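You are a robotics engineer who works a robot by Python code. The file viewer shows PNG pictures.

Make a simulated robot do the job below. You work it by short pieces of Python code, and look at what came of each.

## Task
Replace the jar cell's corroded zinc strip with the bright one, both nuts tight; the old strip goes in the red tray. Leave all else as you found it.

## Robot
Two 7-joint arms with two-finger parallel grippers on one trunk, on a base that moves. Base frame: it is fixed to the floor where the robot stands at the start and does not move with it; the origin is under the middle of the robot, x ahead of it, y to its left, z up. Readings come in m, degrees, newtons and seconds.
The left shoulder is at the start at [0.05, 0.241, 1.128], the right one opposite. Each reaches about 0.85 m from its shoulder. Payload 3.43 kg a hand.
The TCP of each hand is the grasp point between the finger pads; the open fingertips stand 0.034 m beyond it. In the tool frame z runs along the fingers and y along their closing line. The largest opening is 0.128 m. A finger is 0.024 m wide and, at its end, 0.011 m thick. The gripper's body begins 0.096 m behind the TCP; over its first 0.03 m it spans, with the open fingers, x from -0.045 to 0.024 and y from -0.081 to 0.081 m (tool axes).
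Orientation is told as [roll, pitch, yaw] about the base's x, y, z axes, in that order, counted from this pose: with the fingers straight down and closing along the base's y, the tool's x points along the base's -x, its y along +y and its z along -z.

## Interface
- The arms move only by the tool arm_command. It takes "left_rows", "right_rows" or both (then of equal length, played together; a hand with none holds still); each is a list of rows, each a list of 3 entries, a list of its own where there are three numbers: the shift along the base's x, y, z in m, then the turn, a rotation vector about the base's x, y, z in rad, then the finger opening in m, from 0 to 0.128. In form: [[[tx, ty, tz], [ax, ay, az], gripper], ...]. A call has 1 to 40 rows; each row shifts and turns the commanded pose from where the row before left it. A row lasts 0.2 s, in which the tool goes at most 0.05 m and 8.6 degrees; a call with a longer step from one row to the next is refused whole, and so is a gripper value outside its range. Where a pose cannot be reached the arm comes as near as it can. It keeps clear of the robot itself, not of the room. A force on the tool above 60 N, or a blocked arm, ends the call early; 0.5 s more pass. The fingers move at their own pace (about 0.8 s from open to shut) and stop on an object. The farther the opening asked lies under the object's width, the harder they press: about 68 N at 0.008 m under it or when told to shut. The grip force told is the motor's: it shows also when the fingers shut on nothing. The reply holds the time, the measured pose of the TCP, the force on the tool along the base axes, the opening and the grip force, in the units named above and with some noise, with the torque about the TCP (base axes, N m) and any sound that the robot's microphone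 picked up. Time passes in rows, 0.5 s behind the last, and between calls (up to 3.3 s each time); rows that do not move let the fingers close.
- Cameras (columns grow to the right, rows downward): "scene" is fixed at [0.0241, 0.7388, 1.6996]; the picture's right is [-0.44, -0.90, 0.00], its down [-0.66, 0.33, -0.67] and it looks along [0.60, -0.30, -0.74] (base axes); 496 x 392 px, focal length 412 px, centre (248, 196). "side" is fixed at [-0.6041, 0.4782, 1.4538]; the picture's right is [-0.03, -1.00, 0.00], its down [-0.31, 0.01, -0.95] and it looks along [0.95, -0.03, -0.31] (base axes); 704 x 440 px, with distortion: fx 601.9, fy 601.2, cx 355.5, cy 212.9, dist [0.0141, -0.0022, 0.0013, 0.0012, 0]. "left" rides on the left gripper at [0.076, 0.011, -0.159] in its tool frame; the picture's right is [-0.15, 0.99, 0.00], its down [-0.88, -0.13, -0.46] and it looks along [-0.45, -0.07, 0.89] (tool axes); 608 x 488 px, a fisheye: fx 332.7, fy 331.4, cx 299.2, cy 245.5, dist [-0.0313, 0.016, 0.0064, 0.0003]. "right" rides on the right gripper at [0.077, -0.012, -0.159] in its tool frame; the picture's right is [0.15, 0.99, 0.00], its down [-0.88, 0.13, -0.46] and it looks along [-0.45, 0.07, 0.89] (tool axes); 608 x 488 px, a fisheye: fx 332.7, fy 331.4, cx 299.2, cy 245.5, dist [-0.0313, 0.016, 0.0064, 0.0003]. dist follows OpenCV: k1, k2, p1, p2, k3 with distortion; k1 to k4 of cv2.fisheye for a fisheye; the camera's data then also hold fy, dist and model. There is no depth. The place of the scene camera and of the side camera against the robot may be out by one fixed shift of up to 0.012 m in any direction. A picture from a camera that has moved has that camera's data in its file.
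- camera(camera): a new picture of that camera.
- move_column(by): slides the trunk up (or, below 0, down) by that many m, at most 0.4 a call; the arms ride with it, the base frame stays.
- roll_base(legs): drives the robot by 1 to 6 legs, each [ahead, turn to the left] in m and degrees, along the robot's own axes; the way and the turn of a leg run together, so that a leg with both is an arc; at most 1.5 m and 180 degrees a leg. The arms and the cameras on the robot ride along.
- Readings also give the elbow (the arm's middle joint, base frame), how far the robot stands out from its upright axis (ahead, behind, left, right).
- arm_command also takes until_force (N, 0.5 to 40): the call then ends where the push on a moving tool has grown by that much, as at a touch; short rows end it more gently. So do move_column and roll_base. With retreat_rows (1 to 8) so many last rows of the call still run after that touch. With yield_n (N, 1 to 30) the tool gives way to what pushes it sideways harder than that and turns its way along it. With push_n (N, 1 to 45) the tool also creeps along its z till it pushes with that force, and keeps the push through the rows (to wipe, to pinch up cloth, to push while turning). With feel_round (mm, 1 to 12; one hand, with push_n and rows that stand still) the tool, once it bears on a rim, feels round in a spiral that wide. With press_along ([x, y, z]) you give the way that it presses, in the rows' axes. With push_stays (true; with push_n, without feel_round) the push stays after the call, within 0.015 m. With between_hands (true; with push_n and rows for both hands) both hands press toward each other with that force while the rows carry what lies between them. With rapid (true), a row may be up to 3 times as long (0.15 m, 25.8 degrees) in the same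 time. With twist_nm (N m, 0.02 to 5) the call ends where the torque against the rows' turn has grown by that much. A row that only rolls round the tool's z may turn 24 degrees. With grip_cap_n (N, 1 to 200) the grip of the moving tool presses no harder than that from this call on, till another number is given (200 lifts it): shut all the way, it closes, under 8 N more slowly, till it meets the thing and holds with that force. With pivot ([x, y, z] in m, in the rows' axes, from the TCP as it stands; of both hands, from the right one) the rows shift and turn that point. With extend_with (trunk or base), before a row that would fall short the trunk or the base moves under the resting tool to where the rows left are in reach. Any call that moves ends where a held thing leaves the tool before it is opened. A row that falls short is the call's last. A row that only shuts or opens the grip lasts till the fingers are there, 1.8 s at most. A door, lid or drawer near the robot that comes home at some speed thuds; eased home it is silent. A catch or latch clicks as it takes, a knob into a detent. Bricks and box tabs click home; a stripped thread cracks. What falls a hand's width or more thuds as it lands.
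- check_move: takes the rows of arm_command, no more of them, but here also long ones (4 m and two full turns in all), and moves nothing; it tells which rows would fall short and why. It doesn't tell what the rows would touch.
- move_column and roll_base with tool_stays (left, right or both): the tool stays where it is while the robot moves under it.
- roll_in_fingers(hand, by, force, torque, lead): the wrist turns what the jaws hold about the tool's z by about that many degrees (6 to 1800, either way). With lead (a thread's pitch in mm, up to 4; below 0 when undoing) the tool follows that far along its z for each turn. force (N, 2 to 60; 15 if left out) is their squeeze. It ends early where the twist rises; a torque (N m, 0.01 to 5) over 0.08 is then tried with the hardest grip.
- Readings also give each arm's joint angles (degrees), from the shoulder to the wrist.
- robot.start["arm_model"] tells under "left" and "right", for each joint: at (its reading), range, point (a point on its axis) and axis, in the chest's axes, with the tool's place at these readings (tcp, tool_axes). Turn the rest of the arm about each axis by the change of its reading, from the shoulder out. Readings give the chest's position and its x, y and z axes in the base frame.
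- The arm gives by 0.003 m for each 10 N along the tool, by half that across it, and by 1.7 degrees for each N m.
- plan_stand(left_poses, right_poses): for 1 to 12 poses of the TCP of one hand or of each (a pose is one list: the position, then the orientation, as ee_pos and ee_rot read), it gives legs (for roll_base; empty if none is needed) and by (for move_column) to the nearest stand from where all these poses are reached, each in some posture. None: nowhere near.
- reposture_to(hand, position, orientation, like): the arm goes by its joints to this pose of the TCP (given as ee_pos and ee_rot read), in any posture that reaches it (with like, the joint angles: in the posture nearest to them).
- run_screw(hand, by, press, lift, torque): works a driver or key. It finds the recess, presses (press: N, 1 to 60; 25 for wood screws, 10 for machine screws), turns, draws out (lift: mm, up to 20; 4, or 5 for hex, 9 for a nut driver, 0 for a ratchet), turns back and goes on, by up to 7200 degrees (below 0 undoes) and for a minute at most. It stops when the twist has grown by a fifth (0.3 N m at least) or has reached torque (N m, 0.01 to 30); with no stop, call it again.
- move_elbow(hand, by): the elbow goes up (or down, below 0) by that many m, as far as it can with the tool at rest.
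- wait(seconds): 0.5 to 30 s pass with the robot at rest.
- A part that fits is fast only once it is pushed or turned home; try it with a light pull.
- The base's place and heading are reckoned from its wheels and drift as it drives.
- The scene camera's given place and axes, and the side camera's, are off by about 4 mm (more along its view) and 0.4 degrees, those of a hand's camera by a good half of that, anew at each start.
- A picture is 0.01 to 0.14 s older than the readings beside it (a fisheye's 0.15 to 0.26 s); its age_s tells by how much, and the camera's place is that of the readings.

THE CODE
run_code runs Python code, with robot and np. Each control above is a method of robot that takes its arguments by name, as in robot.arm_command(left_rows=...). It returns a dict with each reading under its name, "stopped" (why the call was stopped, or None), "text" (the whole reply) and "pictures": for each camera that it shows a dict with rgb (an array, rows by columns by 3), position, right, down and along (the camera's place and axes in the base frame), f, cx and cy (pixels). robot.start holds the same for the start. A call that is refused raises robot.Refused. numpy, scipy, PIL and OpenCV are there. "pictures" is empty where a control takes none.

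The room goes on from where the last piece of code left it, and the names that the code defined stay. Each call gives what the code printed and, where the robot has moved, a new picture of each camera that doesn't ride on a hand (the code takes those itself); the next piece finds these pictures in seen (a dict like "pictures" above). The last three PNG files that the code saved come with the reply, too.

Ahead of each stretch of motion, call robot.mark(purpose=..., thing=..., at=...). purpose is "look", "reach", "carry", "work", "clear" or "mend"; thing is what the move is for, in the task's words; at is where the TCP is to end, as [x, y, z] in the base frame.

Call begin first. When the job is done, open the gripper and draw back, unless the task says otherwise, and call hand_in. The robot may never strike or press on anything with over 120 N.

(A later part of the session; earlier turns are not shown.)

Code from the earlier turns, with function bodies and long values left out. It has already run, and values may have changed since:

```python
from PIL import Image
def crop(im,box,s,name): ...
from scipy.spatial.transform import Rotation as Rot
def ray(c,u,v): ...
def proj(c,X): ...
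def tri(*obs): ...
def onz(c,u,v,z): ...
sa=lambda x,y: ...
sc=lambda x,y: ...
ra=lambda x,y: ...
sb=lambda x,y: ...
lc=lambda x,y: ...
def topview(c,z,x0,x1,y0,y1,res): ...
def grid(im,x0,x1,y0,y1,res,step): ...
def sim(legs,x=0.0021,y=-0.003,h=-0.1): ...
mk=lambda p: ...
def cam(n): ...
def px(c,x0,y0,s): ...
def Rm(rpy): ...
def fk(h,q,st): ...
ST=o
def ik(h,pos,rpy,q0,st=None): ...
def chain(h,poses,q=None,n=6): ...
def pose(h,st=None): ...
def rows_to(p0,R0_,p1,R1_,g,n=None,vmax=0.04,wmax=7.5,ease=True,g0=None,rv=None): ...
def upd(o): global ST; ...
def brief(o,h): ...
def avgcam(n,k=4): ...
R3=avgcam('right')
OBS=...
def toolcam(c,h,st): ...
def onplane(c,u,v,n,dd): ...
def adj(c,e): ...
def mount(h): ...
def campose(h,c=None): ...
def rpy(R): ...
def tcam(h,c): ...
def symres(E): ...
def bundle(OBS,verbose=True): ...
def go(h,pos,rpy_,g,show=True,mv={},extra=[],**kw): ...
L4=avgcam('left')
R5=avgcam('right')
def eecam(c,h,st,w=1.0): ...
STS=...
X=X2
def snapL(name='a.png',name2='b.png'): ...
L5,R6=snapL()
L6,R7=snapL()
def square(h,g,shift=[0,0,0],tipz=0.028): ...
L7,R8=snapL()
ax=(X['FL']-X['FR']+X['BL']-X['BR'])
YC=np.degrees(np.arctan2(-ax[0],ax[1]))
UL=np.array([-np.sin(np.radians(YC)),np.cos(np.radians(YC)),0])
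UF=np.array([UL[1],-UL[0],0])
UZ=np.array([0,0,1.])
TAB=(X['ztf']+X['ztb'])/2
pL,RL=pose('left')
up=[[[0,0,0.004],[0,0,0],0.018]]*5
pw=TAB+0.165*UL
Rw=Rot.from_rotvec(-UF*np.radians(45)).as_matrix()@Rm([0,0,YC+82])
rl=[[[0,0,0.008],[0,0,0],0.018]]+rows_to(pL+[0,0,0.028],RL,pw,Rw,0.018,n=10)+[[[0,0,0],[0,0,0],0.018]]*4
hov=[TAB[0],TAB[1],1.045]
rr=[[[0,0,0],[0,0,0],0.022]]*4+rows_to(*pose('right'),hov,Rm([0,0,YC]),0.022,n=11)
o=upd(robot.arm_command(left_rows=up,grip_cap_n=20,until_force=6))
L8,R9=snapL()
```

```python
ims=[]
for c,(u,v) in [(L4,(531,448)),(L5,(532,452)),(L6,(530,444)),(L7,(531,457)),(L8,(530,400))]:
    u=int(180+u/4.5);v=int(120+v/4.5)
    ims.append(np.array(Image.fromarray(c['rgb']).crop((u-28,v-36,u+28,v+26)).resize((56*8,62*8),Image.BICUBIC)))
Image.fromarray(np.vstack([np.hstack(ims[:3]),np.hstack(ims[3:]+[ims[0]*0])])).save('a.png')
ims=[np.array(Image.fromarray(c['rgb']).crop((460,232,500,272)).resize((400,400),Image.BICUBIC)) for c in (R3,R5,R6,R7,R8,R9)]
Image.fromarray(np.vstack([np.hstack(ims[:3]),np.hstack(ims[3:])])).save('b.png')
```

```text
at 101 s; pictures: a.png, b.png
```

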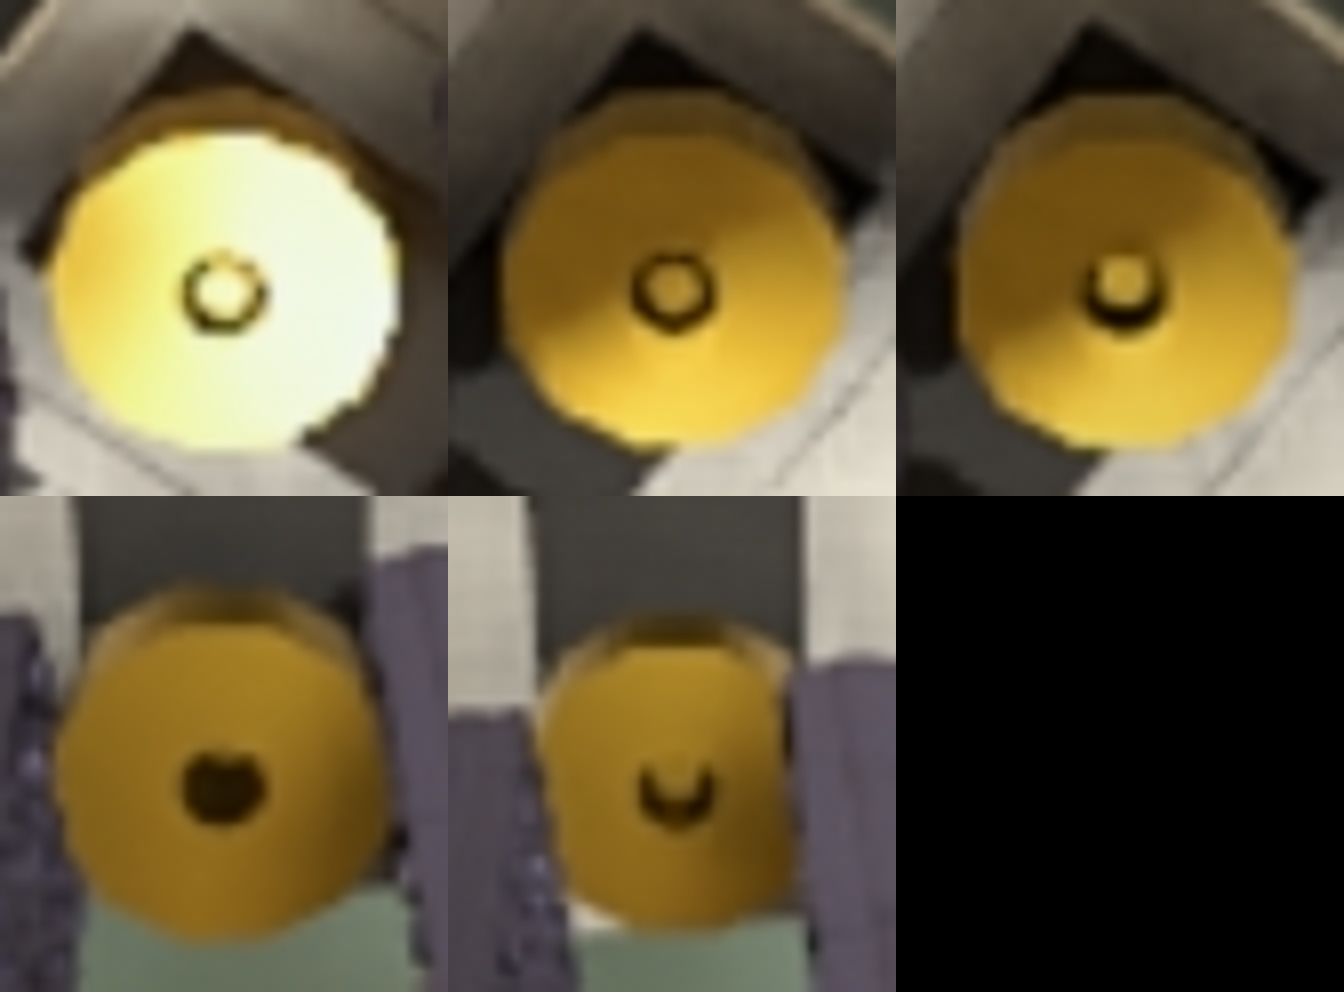

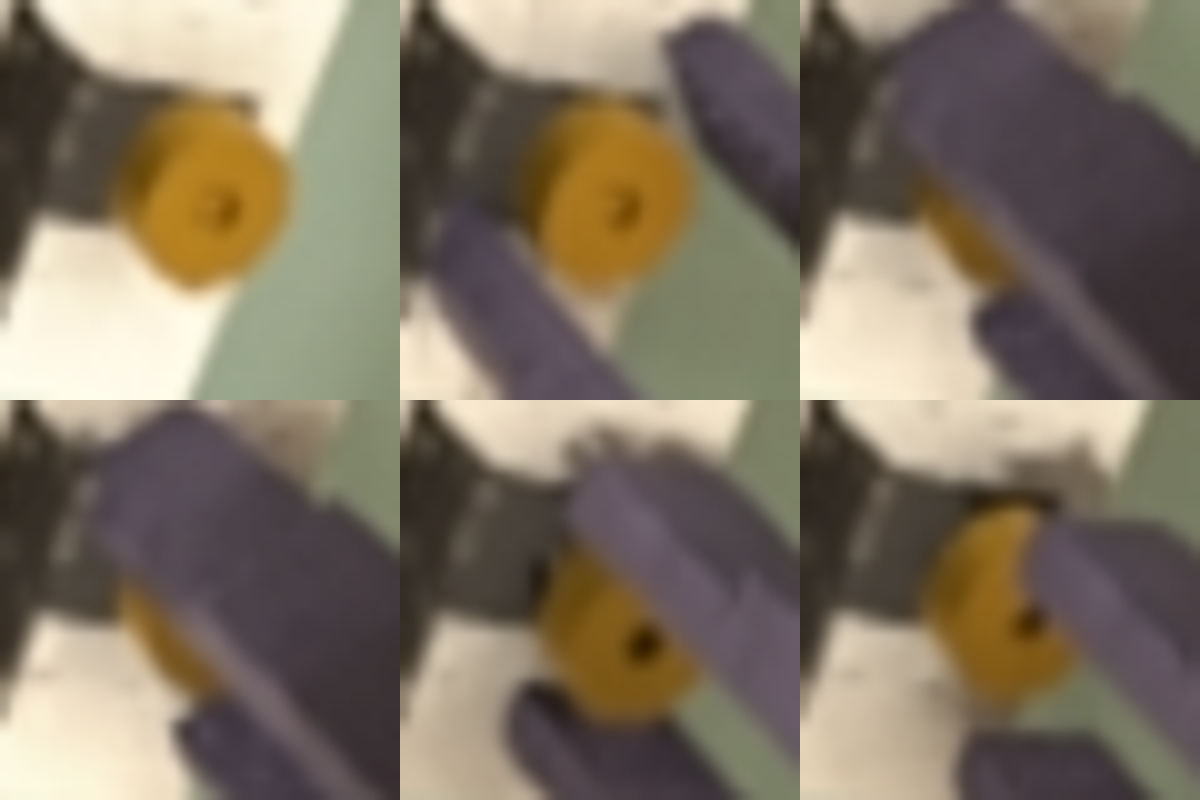

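```python
robot.mark(purpose='mend',thing='zinc nut',at=[0.6527,0.8394,0.9985])
Z3=[0,0,0]
rows=[[Z3,Z3,0.035]]+rows_to(*pose('left'),[0.6529,0.8394,0.9985],Rm([0,0,119.4]),0.035,vmax=0.006)
o=upd(robot.arm_command(left_rows=rows,until_force=5));brief(o,'left')
assert o['stopped'] is None
o=upd(robot.arm_command(left_rows=[[Z3,Z3,0.0]]*3,grip_cap_n=25));brief(o,'left')
La=avgcam('left')
o=upd(robot.arm_command(left_rows=[[[0,0,0.002],Z3,0.0]]*3,until_force=5));brief(o,'left')
L9,R10=snapL()
crop(La['rgb'],(180,120,460,320),4.5,'c.png')
```

```text
left t 103.2 stop: None pos [0.6526, 0.8382, 0.9983] rot [-0.3, 0.2, 119.6] F [-0.2, -0.2, 0.5] T [0.0, -0.01, -0.02] w 0.0356 gf 0.0 q [71.7, -0.4, -53.5, 63.7, 54.9, -111.3, 148.9]
   > left joints allow a turn about the tool's z of: [320.0, -20.0]
left t 105.0 stop: None pos [0.6526, 0.838, 0.9987] rot [0.2, -0.1, 119.5] F [-1.4, -2.5, -0.6] T [0.01, -0.01, 0.01] w 0.0239 gf 20.6 q [72.0, -0.8, -53.6, 62.7, 55.0, -111.5, 148.6]
   > left joints allow a turn about the tool's z of: [320.0, -20.0]
left t 106.2 stop: stopped in row 3 (left hand): the force on the tool changed by as much as was asked; the commanded pose now lies on the row's line, as far along as the tool got pos [0.6527, 0.8383, 0.9987] rot [0.2, -0.1, 119.6] F [0.3, -1.2, 0.2] T [0.02, 0.01, -0.01] w 0.0239 gf 20.5 q [72.0, -0.8, -53.5, 62.8, 54.9, -111.6, 148.6]
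   > left joints allow a turn about the tool's z of: [320.0, -20.0]
   > stopped in row 3 (left hand): the force on the tool changed by as much as was asked; the commanded pose now lies on the row's line, as far along as the tool got
at 106 s; pictures: scene, side, a.png, b.png, c.png
```

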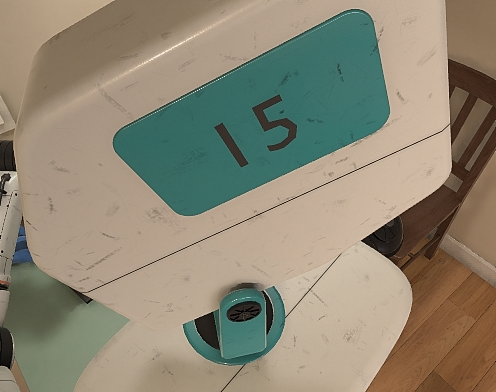

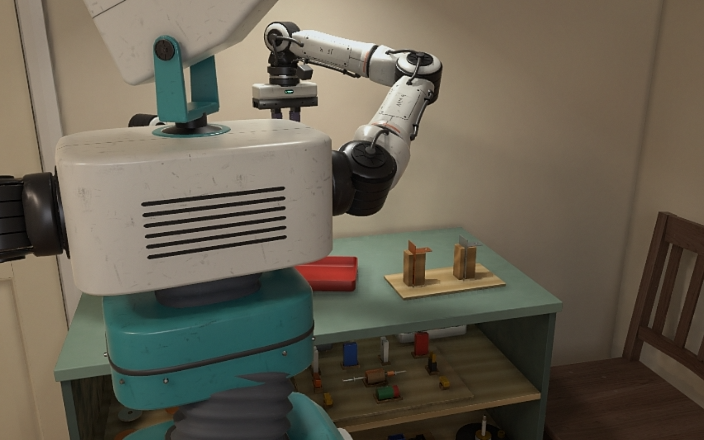

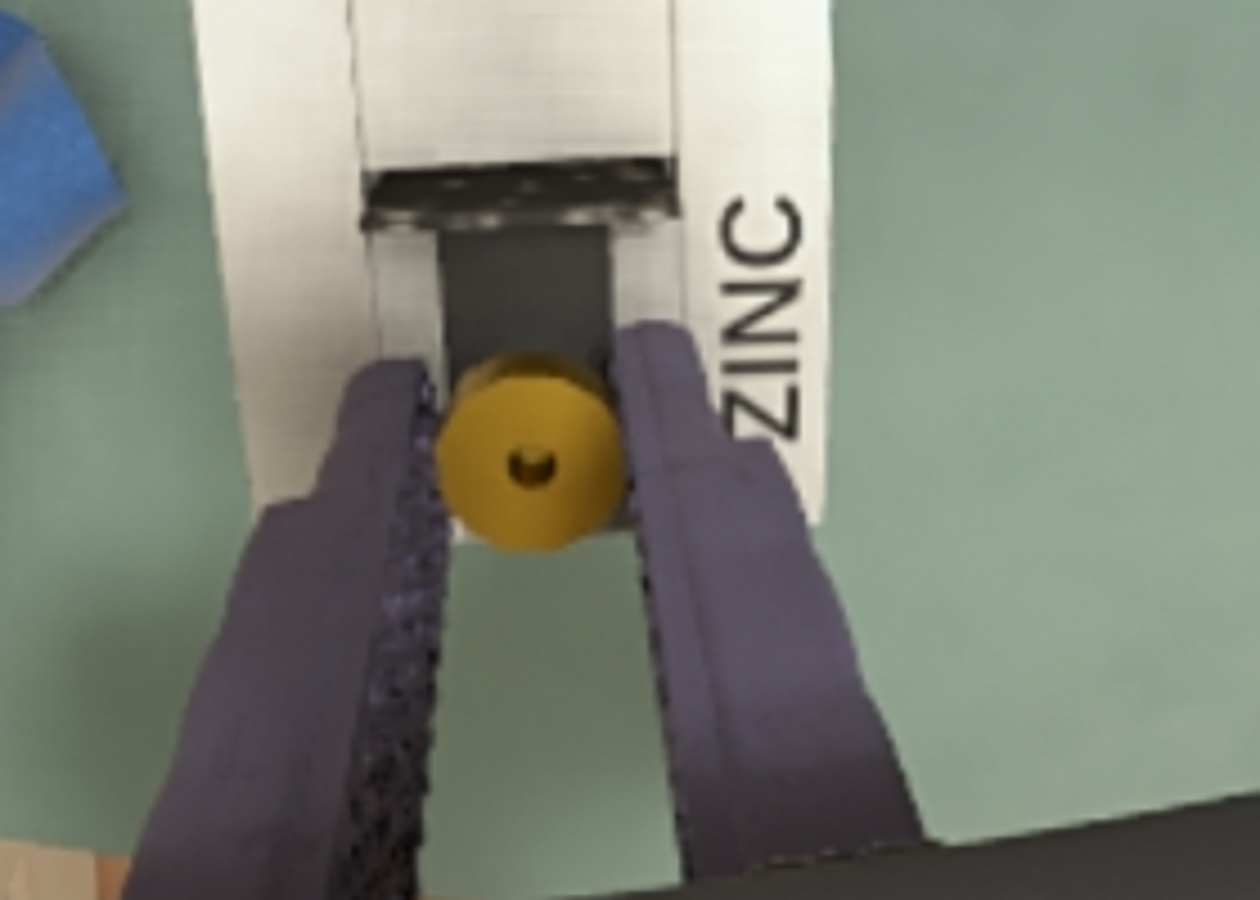

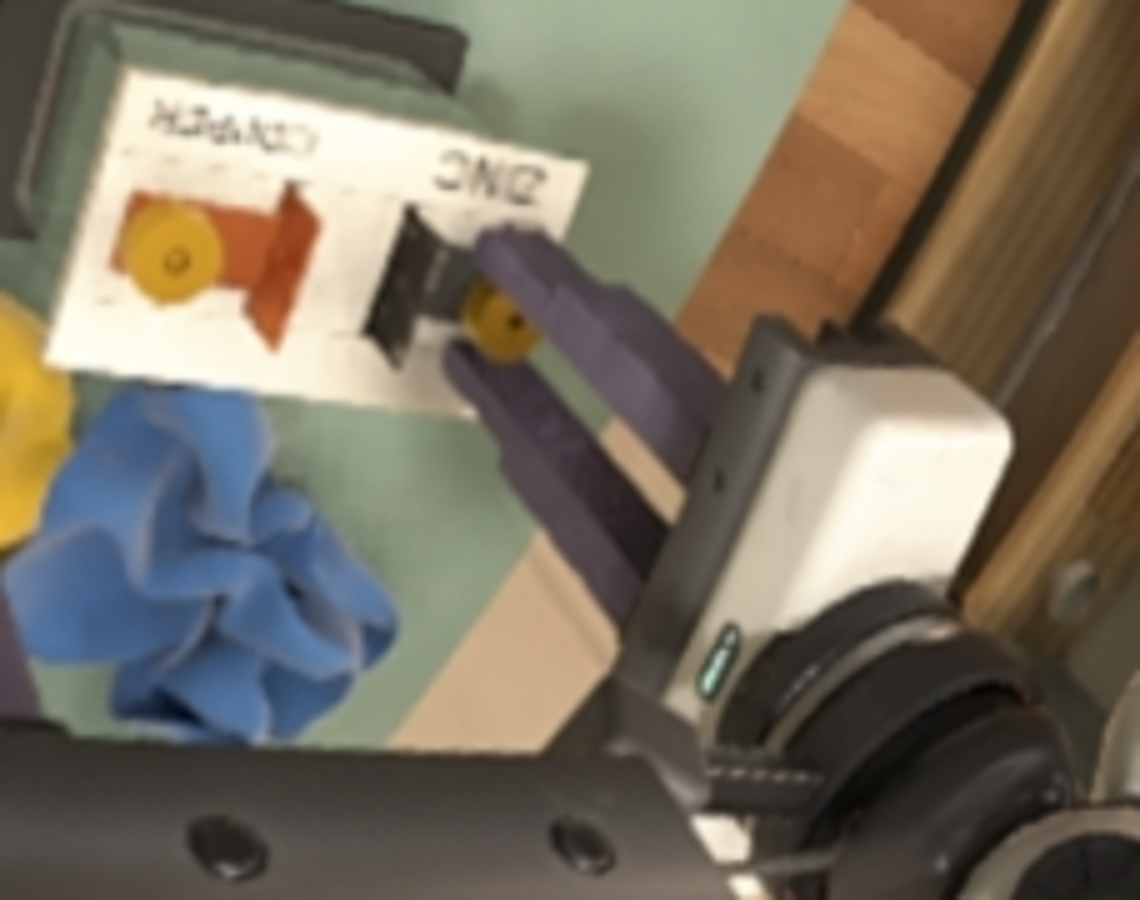

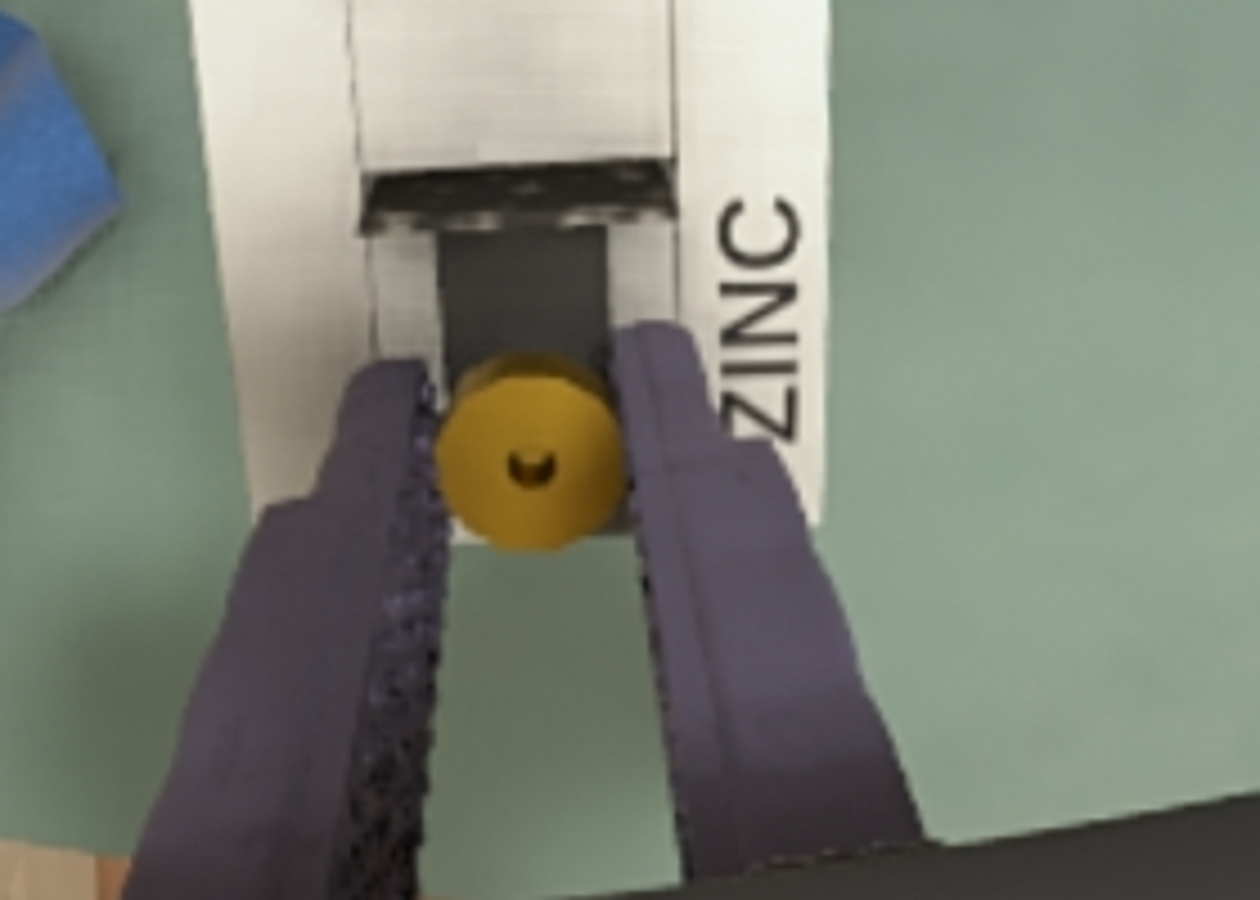

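```python
robot.mark(purpose='mend',thing='zinc nut',at=[0.6527,0.8390,1.003])
o=upd(robot.roll_in_fingers(hand='left',by=-540,force=25,lead=-0.8));brief(o,'left');print(o['left_elbow'],campose('left')[0])
L10,R11=snapL();ST10=dict(ST)
```

```text
left t 116.8 stop: it has come off its thread and is still held pos [0.6516, 0.8401, 1.0037] rot [0.0, 0.0, 119.6] F [-0.4, -0.6, 0.3] T [0.02, -0.01, -0.03] w 0.0239 gf 20.3 q [69.2, -3.0, -46.3, 63.6, 47.3, -115.5, 146.0]
   > fingers rolled: -180.0
   > strokes: 2
   > stopped: it has come off its thread and is still held
[0.3998, 0.949, 1.1214] [0.6515361  0.84068415 1.00490673]
at 117 s; pictures: scene, side, a.png, b.png
```

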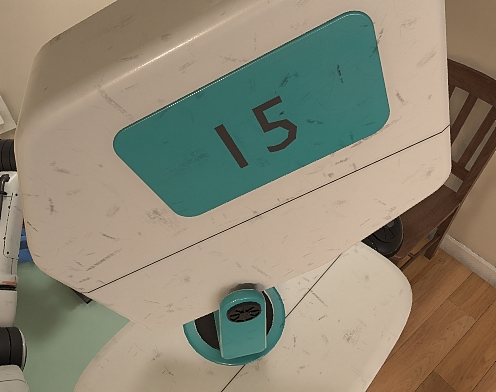

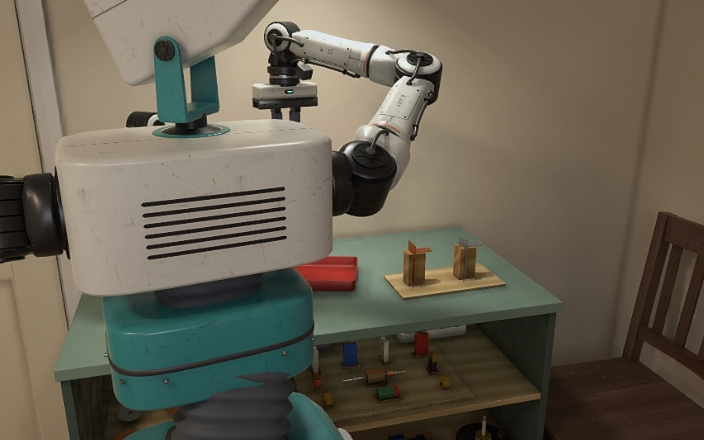

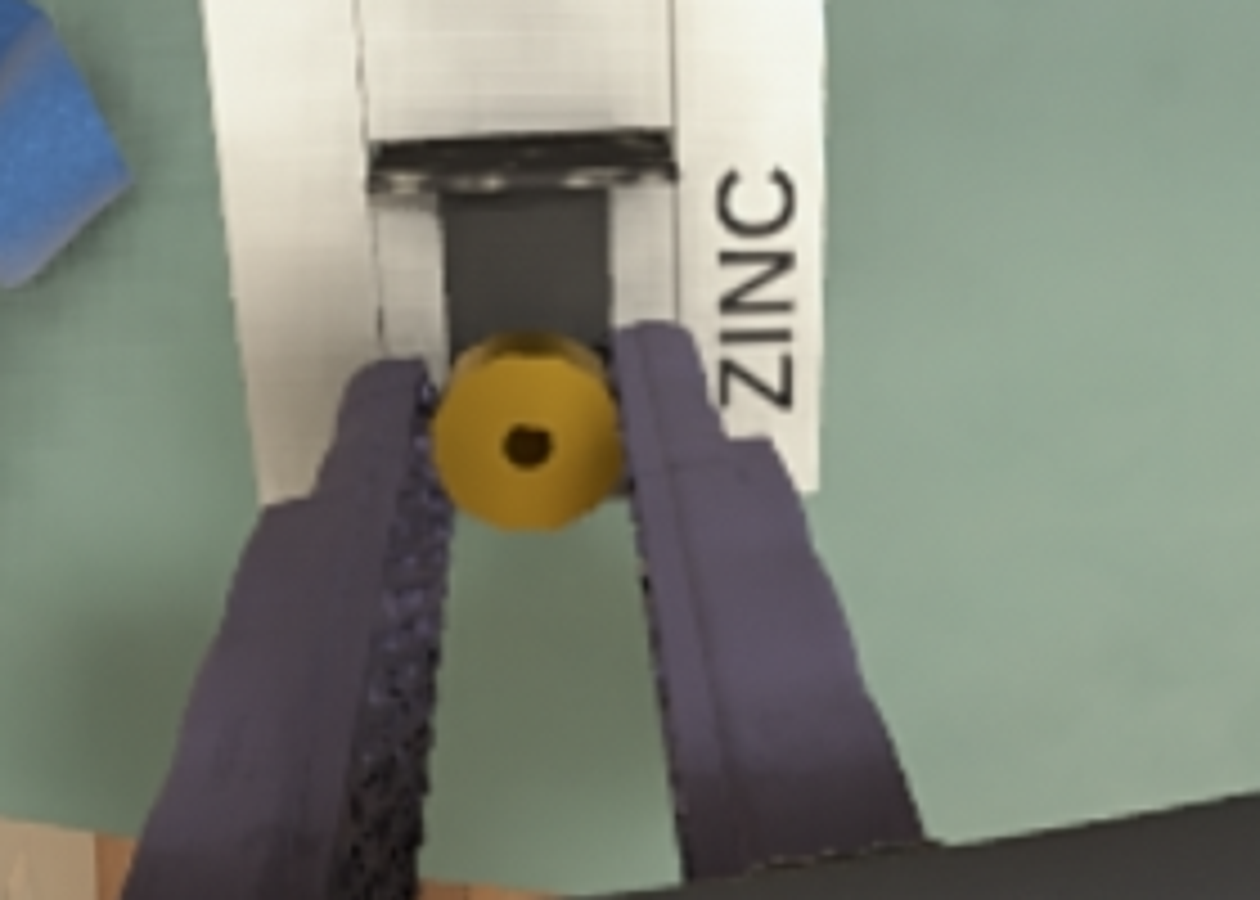

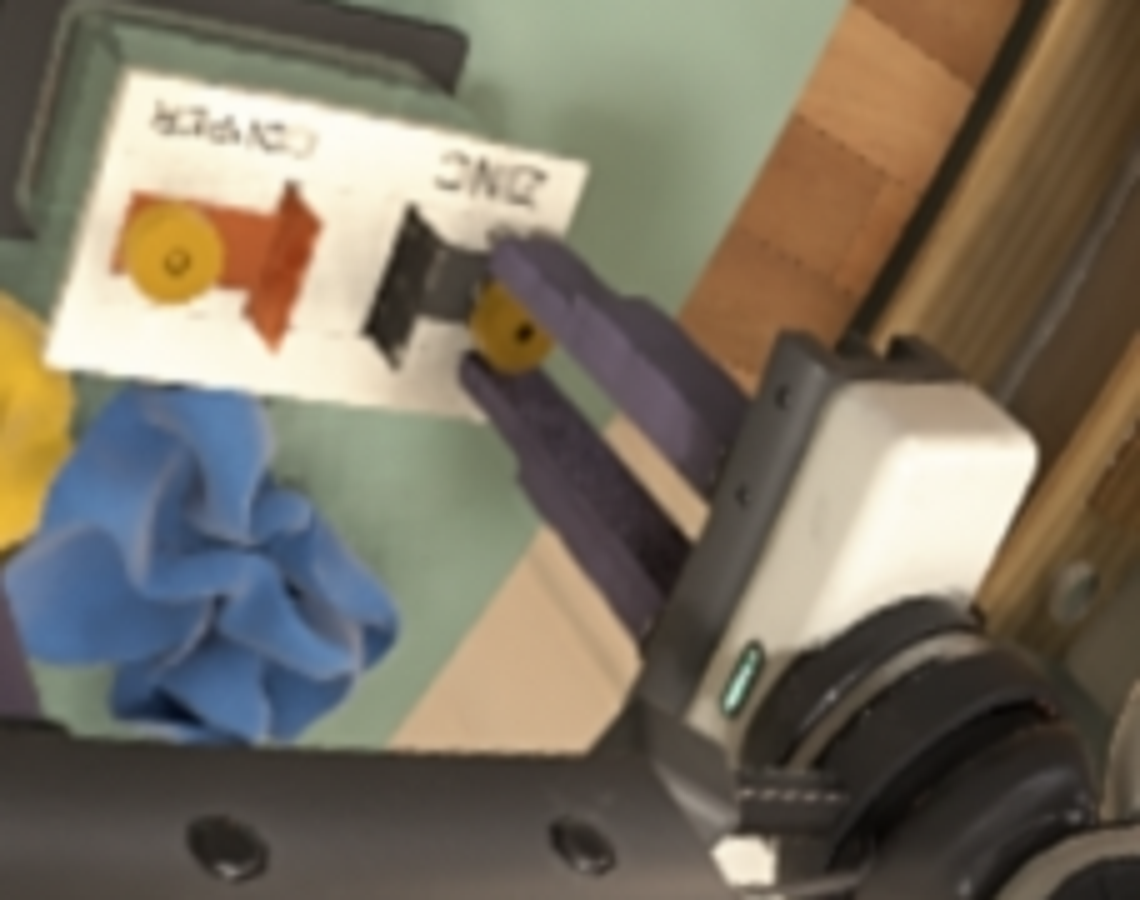

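```python
NUTOFF=(np.array(ST['left_ee_pos']),np.array(ST['left_ee_rot']))
robot.mark(purpose='carry',thing='zinc nut',at=pw.round(3).tolist())
o=upd(robot.arm_command(left_rows=[[Z3,Z3,0.0]]*2+[[[0,0,0.002],Z3,0.0]]*3+[[[0,0,0.004],Z3,0.0]]*3,until_force=5));brief(o,'left')
L11,R12=snapL();ST11=dict(ST)
```

```text
left t 118.9 stop: None pos [0.6514, 0.8395, 1.0208] rot [-0.1, 0.0, 119.7] F [0.7, 0.4, -0.3] T [-0.05, -0.01, 0.02] w 0.0239 gf 20.1 q [72.6, -1.8, -49.4, 63.3, 52.5, -115.3, 148.0]
   > left joints allow a turn about the tool's z of: [320.0, -20.0]
at 119 s; pictures: scene, side, a.png, b.png
```

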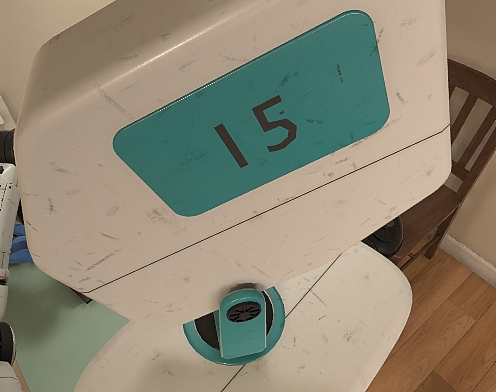

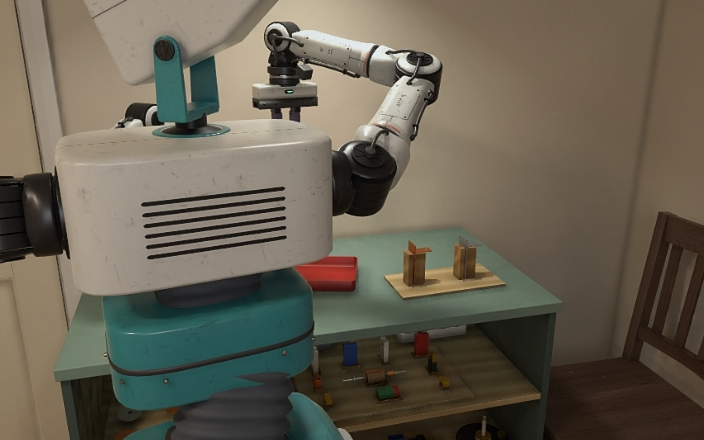

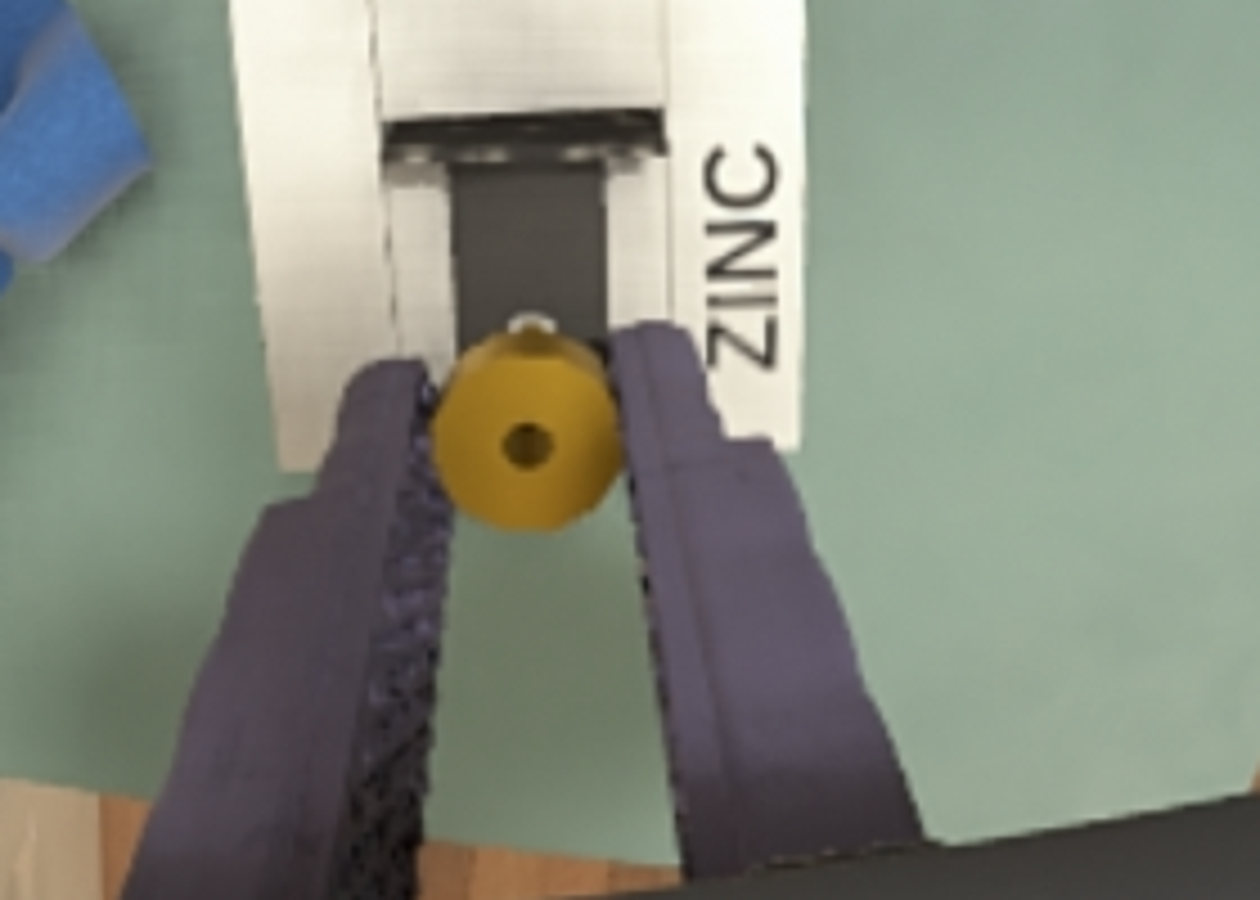

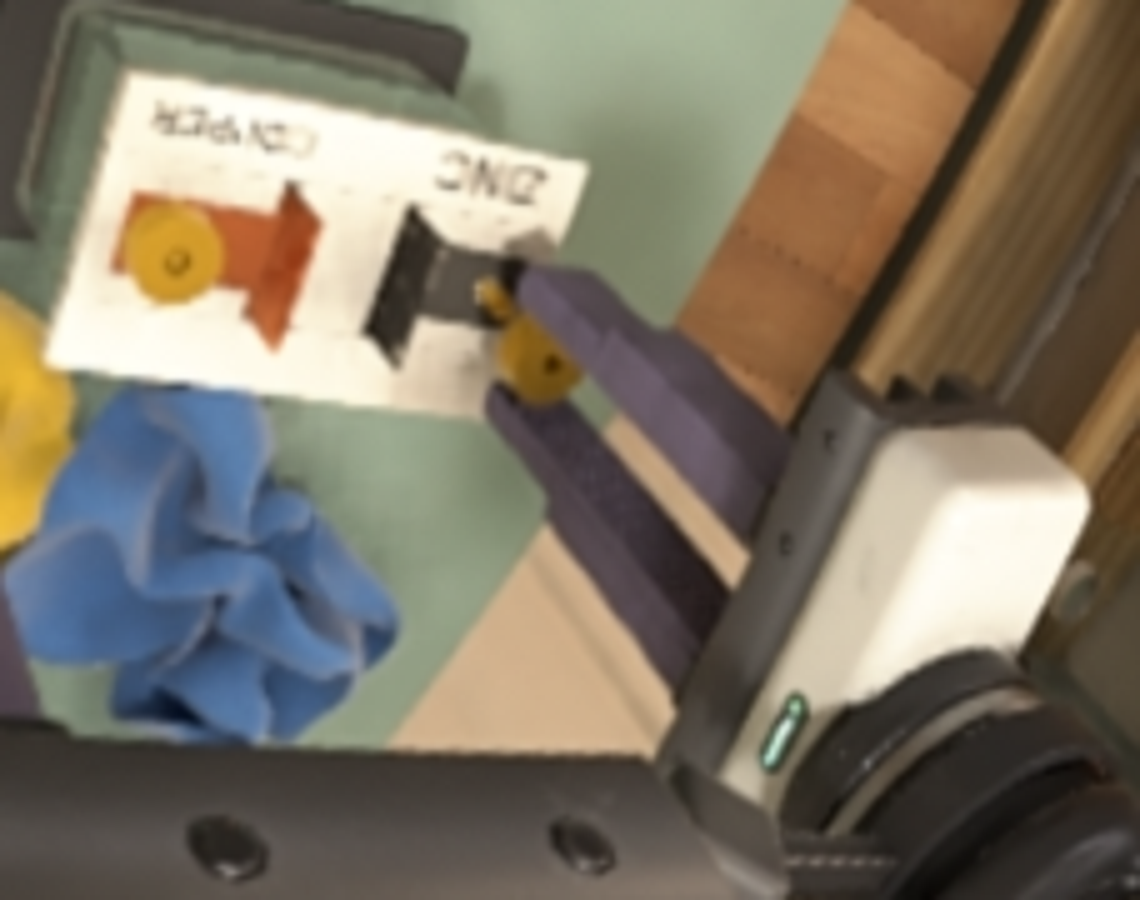

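```python
pL,RL=pose('left')
pw[2]=1.035
rl=rows_to(pL+[0,0,0.006],RL,pw,Rw,0.0,n=10)
rl[0][0][2]+=0.004;rl[1][0][2]+=0.002
o=upd(robot.arm_command(left_rows=rl));brief(o,'left')
assert o['stopped'] is None
L12=avgcam('left');R13=avgcam('right');ST12=dict(ST)
robot.mark(purpose='reach',thing='corroded zinc strip',at=[float(TAB[0]),float(TAB[1]),0.996])
hov=[TAB[0],TAB[1],1.04]
def path(h,way,g,vmax=0.04,wmax=7.5,start=None):
    # smooth path through waypoints [(pos,R)...]
    from scipy.interpolate import PchipInterpolator
    from scipy.spatial.transform import Slerp
    p0,R0_=start or pose(h)
    Ps=np.array([p0]+[np.array(w[0],float) for w in way]);Rs=Rot.from_matrix([R0_]+[w[1] for w in way])
    seg=[max(np.linalg.norm(Ps[i+1]-Ps[i])/vmax,np.degrees((Rs[i+1]*Rs[i].inv()).magnitude())/wmax,1e-3) for i in range(len(way))]
    s=np.r_[0,np.cumsum(seg)];f=PchipInterpolator(s,Ps);sl=Slerp(s,Rs)
    n=int(np.ceil(s[-1]))
    while True:
        w=np.ones(n)
        if n>=4: w[0]=w[-1]=.45
        if n>=8: w[1]=w[-2]=.8
        t=np.clip(np.r_[0,np.cumsum(w)/w.sum()*s[-1]],0,s[-1]);pp=f(t);rr=sl(t)
        rows=[[(pp[i+1]-pp[i]).tolist(),(rr[i+1]*rr[i].inv()).as_rotvec().tolist(),float(g)] for i in range(n)]
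        if max(np.linalg.norm(r[0]) for r in rows)<=min(vmax*1.15,.049) and max(np.degrees(np.linalg.norm(r[1])) for r in rows)<=min(wmax*1.1,8.5): return rows
        n+=1
Rc=Rm([0,0,YC])
o=upd(robot.arm_command(right_rows=path('right',[(np.array(hov)-0.03*UL+0.03*UZ,Rc),(hov,Rc)],0.022)));brief(o,'right')
L13=avgcam('left');R14=avgcam('right');ST13=dict(ST)
Image.fromarray(np.hstack([L13['rgb'],R14['rgb']])).save('a.png')
crop(R14['rgb'],(170,110,410,280),5,'b.png')
crop(L12['rgb'],(210,10,410,190),6,'c.png')
```

```text
left t 121.3 stop: None pos [0.6007, 0.9599, 1.0353] rot [-8.0, 44.2, 102.3] F [0.2, -0.2, -0.4] T [0.01, -0.03, -0.01] w 0.0239 gf 20.4 q [53.1, 32.7, -29.3, 82.4, 89.7, -94.2, 118.0]
   > left joints allow a turn about the tool's z of: [290.0, -50.0]
right t 123.7 stop: None pos [0.6668, 0.8093, 1.0375] rot [-0.1, 0.1, 23.7] F [-0.2, -0.2, -0.4] T [0.04, -0.05, -0.02] w 0.022 gf 0.1 q [103.5, 5.7, -103.4, 62.4, -72.3, 86.0, -127.6]
   > right joints allow a turn about the tool's z of: [310.0, -40.0]
at 124 s; pictures: scene, side, a.png, b.png, c.png
```

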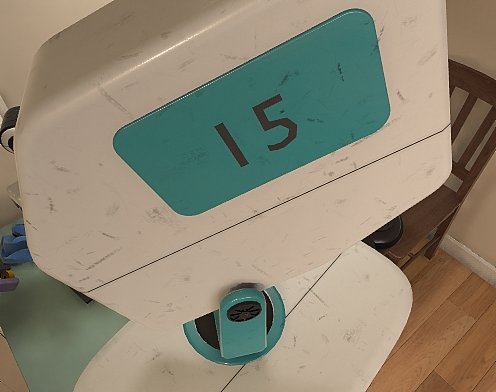

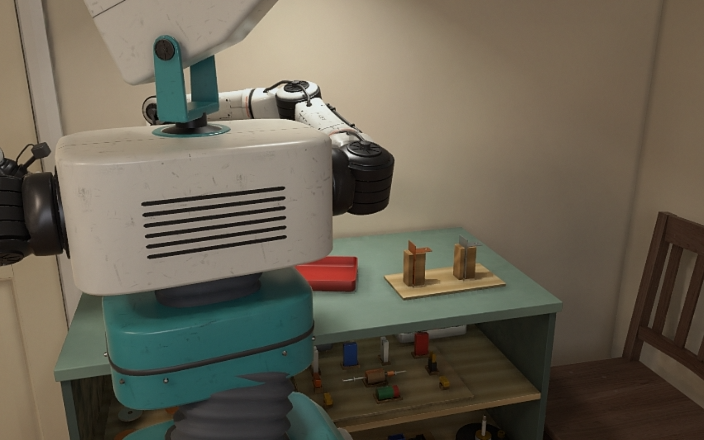

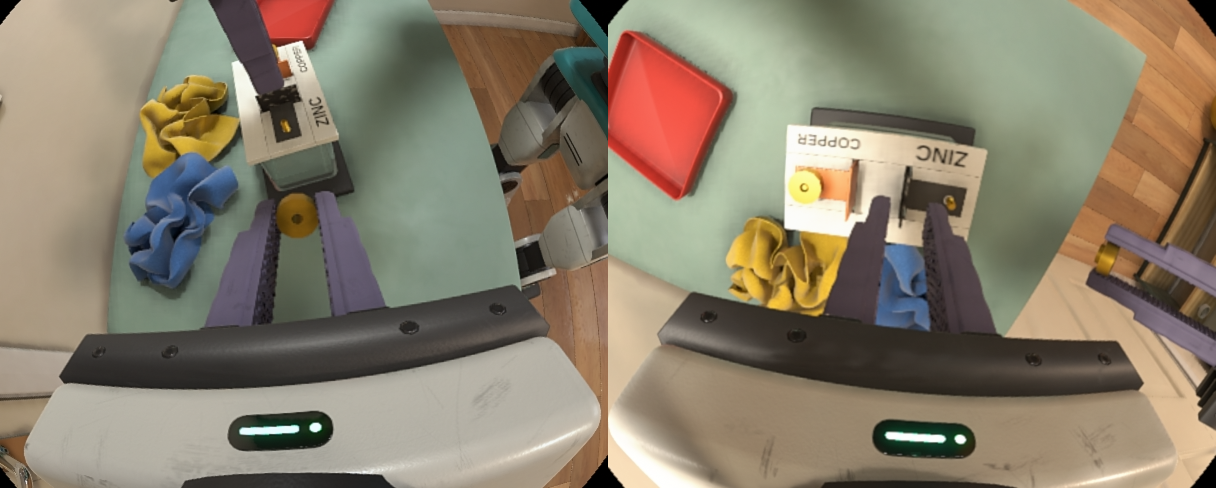

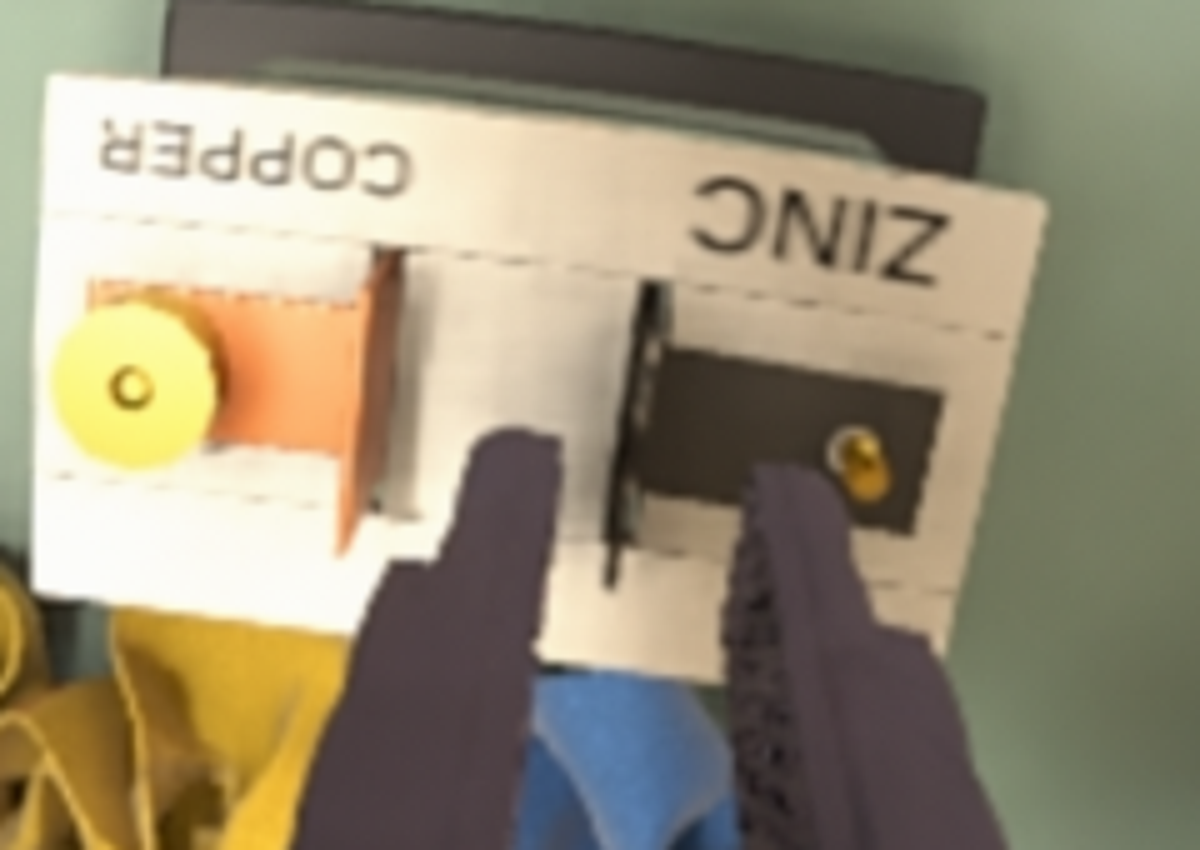

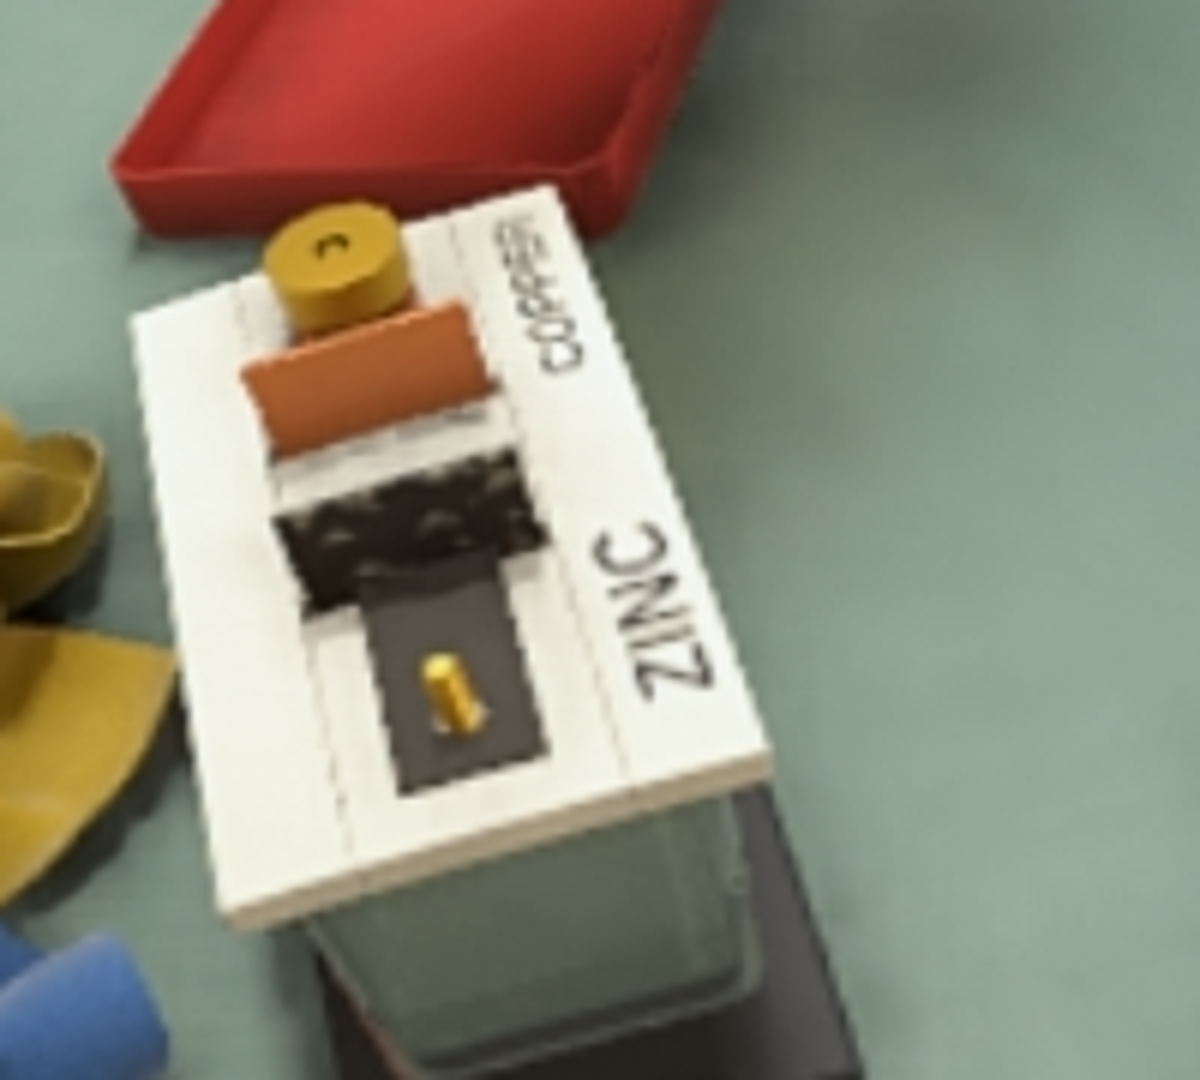

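```python
def reg(c,h,n,st):
    c['hand']=h;c['name']=n;STS[n]=st;return c
reg(L12,'left','L12',ST12);reg(R14,'right','R14',ST13)
l12=px(L12,210,10,6);r14=px(R14,170,110,5)
for k,a,b in [('nutZ',(440,666),(868,482)),('nutC',(333,248),(132,387)),('FL',(771,747),(1048,205)),('FR',(553,185),(48,77)),('BL',(220,912),None),('BR',(131,319),(31,593)),('ztf',(516,450),None),('ztb',(274,519),(610,587))]:
    OBS[k].append(l12(*a))
    if b: OBS[k].append(r14(*b))
OBS['ctb']=[l12(243,370),r14(340,557)];OBS['ctf']=[l12(460,304),r14(365,290)]
OBS['lugF']=[l12(550,753),r14(946,392)];OBS['lugB']=[l12(400,797),r14(912,535)]
def runb():
    O2={k:[(eecam(o[0],o[0]['hand'],STS[o[0]['name']],0.5),)+tuple(o[1:]) for o in v] for k,v in OBS.items()}
    return bundle(O2)
E,V,X=runb();print({k:v.round(2) for k,v in V.items()})
def best(c,useV=True): return adj(eecam(c,c['hand'],STS[c['name']],0.5),E[c['hand']]+(V.get(c['name'],0) if useV else 0))
ax=(X['FL']-X['FR']+X['BL']-X['BR']);print(np.degrees(np.arctan2(-ax[0],ax[1])))
C0=(X['FL']+X['FR']+X['BL']+X['BR'])/4
def cell(p): return (np.array([UF,UL,UZ])@(np.array(p)-C0)*1000).round(1)
for k in X: print(k,cell(X[k]))
def truepose(c):
    return campose(c['hand'],adj(eecam(c,c['hand'],STS[c['name']],0.5),V.get(c['name'],np.zeros(6))))
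p,R=truepose(R14);print(C0,'tcp',p.round(4),cell(p),rpy(R))
```

```text
cost 105.36392475532551 94 [-0.9 -1.4 -0.   0.3  0.2 -0.7 -0.1 -0.1]
left [-0.04  2.14 -1.15  0.11  0.29  0.11] [0.48 0.68 1.24 0.12 0.11 0.13]
right [ 0.59 -0.21 -0.95  0.19  0.07 -0.1 ] [0.49 0.88 1.17 0.16 0.12 0.13]
nutZ [0.6522 0.8388 0.9725] [0.3 0.4 0.9]
nutC [0.6955 0.7403 0.9733] [0.4 0.5 1. ]
FL [0.6042 0.8409 0.9575] [0.4 0.4 1. ]
FR [0.6652 0.7036 0.957 ] [0.5 0.6 1.1]
BL [0.6832 0.8752 0.9571] [0.3 0.4 1. ]
BR [0.743  0.7381 0.9577] [0.5 0.6 1. ]
ztf [0.6479 0.7997 0.9787] [0.3 0.4 1. ]
ztb [0.6836 0.8152 0.979 ] [0.4 0.4 1. ]
ctb [0.6999 0.7793 0.9794] [0.5 0.5 1.1]
ctf [0.6643 0.7635 0.9783] [0.5 0.5 1.1]
lugF [0.6368 0.8448 0.9587] [0.4 0.4 1. ]
lugB [0.6587 0.8541 0.9585] [0.4 0.5 1.1]
{'L1': array([ 0.23,  0.12, -0.11, -0.01,  0.02,  0.04]), 'L12': array([ 0.09,  0.26,  0.07, -0.02,  0.01,  0.05]), 'L2': array([-0.37,  0.13,  0.13, -0.01, -0.05, -0.  ]), 'L3': array([ 0.07,  0.17, -0.34, -0.02,  0.07, -0.14]), 'L4': array([-0.  , -0.22,  0.17,  0.02, -0.03,  0.09]), 'R1': array([-0.57,  0.41,  0.04, -0.1 , -0.14,  0.06]), 'R14': array([-0.08,  0.07, -0.02,  0.01, -0.01, -0.01]), 'R3': array([ 0.19, -0.  ,  0.01,  0.01,  0.03, -0.01])}
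23.752420093609466
nutZ [-0.1 53.9 15.2]
nutC [  0.  -53.8  16. ]
FL [-43.1  75.2   0.2]
FR [-42.5 -75.1  -0.3]
BL [43.  74.7 -0.2]
BR [ 42.6 -74.8   0.4]
ztf [-19.7  19.8  21.4]
ztb [19.3 19.7 21.6]
ctb [ 19.7 -19.7  22.1]
ctf [-19.3 -19.9  21. ]
lugF [-11.7  65.6   1.4]
lugB [12.1 65.3  1.2]
[0.67390055 0.78946608 0.95730979] tcp [0.666  0.8096 1.0373] [ 0.9 21.6 80. ] [-0.05623627  0.21356726 23.75612038]
at 124 s; pictures: none, as the robot has not moved
```

```python
def rel(h,d,g,step=0.005,rv=Z3,**kw):
    d=np.array(d,float);n=max(1,int(np.ceil(np.linalg.norm(d)/step)))
    o=upd(robot.arm_command(**{h+'_rows':[[(d/n).tolist(),(np.array(rv)/n).tolist(),g]]*n},**kw));brief(o,h);return o
def snapR(full=False):
    a=avgcam('left');b=avgcam('right')
    crop(b['rgb'],(170,110,410,280),5,'a.png');crop(a['rgb'],(210,0,410,170),6,'b.png')
    if full: Image.fromarray(np.hstack([a['rgb'],b['rgb']])).save('c.png')
    p=(campose('right',b)[0]+ST['right_ee_pos'])/2;print('tcp in cell',cell(p),cell(ST['right_ee_pos']))
    return a,b
o=rel('right',-0.0017*UL-0.0009*UF-0.0395*UZ,0.016,step=0.008,until_force=4)
assert o['stopped'] is None
L14,R15=snapR();ST14=dict(ST)
o=upd(robot.arm_command(right_rows=[[Z3,Z3,0.0]]*3,grip_cap_n=35));brief(o,'right');print(o['left_grip_force'])
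L15,R16=snapR();ST15=dict(ST)
crop(R15['rgb'],(170,110,410,280),5,'c.png')
```

```text
right t 125.8 stop: None pos [0.6664, 0.8066, 1.0015] rot [-0.1, 0.1, 23.7] F [0.9, -0.6, -0.8] T [-0.01, -0.01, -0.01] w 0.0159 gf 0.0 q [101.1, 6.3, -106.3, 64.3, -73.2, 81.7, -126.9]
   > right joints allow a turn about the tool's z of: [310.0, -40.0]
tcp in cell [-0.  19.1 43.4] [ 0.  18.7 44.2]
right t 127.1 stop: None pos [0.6662, 0.8069, 1.0015] rot [0.0, 0.1, 23.7] F [-0.3, 1.2, -0.1] T [0.03, -0.01, -0.02] w 0.0011 gf 33.4 q [101.1, 6.3, -106.2, 64.3, -73.2, 81.7, -126.9]
   > right joints allow a turn about the tool's z of: [310.0, -40.0]
20.7
tcp in cell [-0.1 19.4 43.4] [-0.  19.1 44.2]
at 127 s; pictures: scene, side, a.png, b.png, c.png
```

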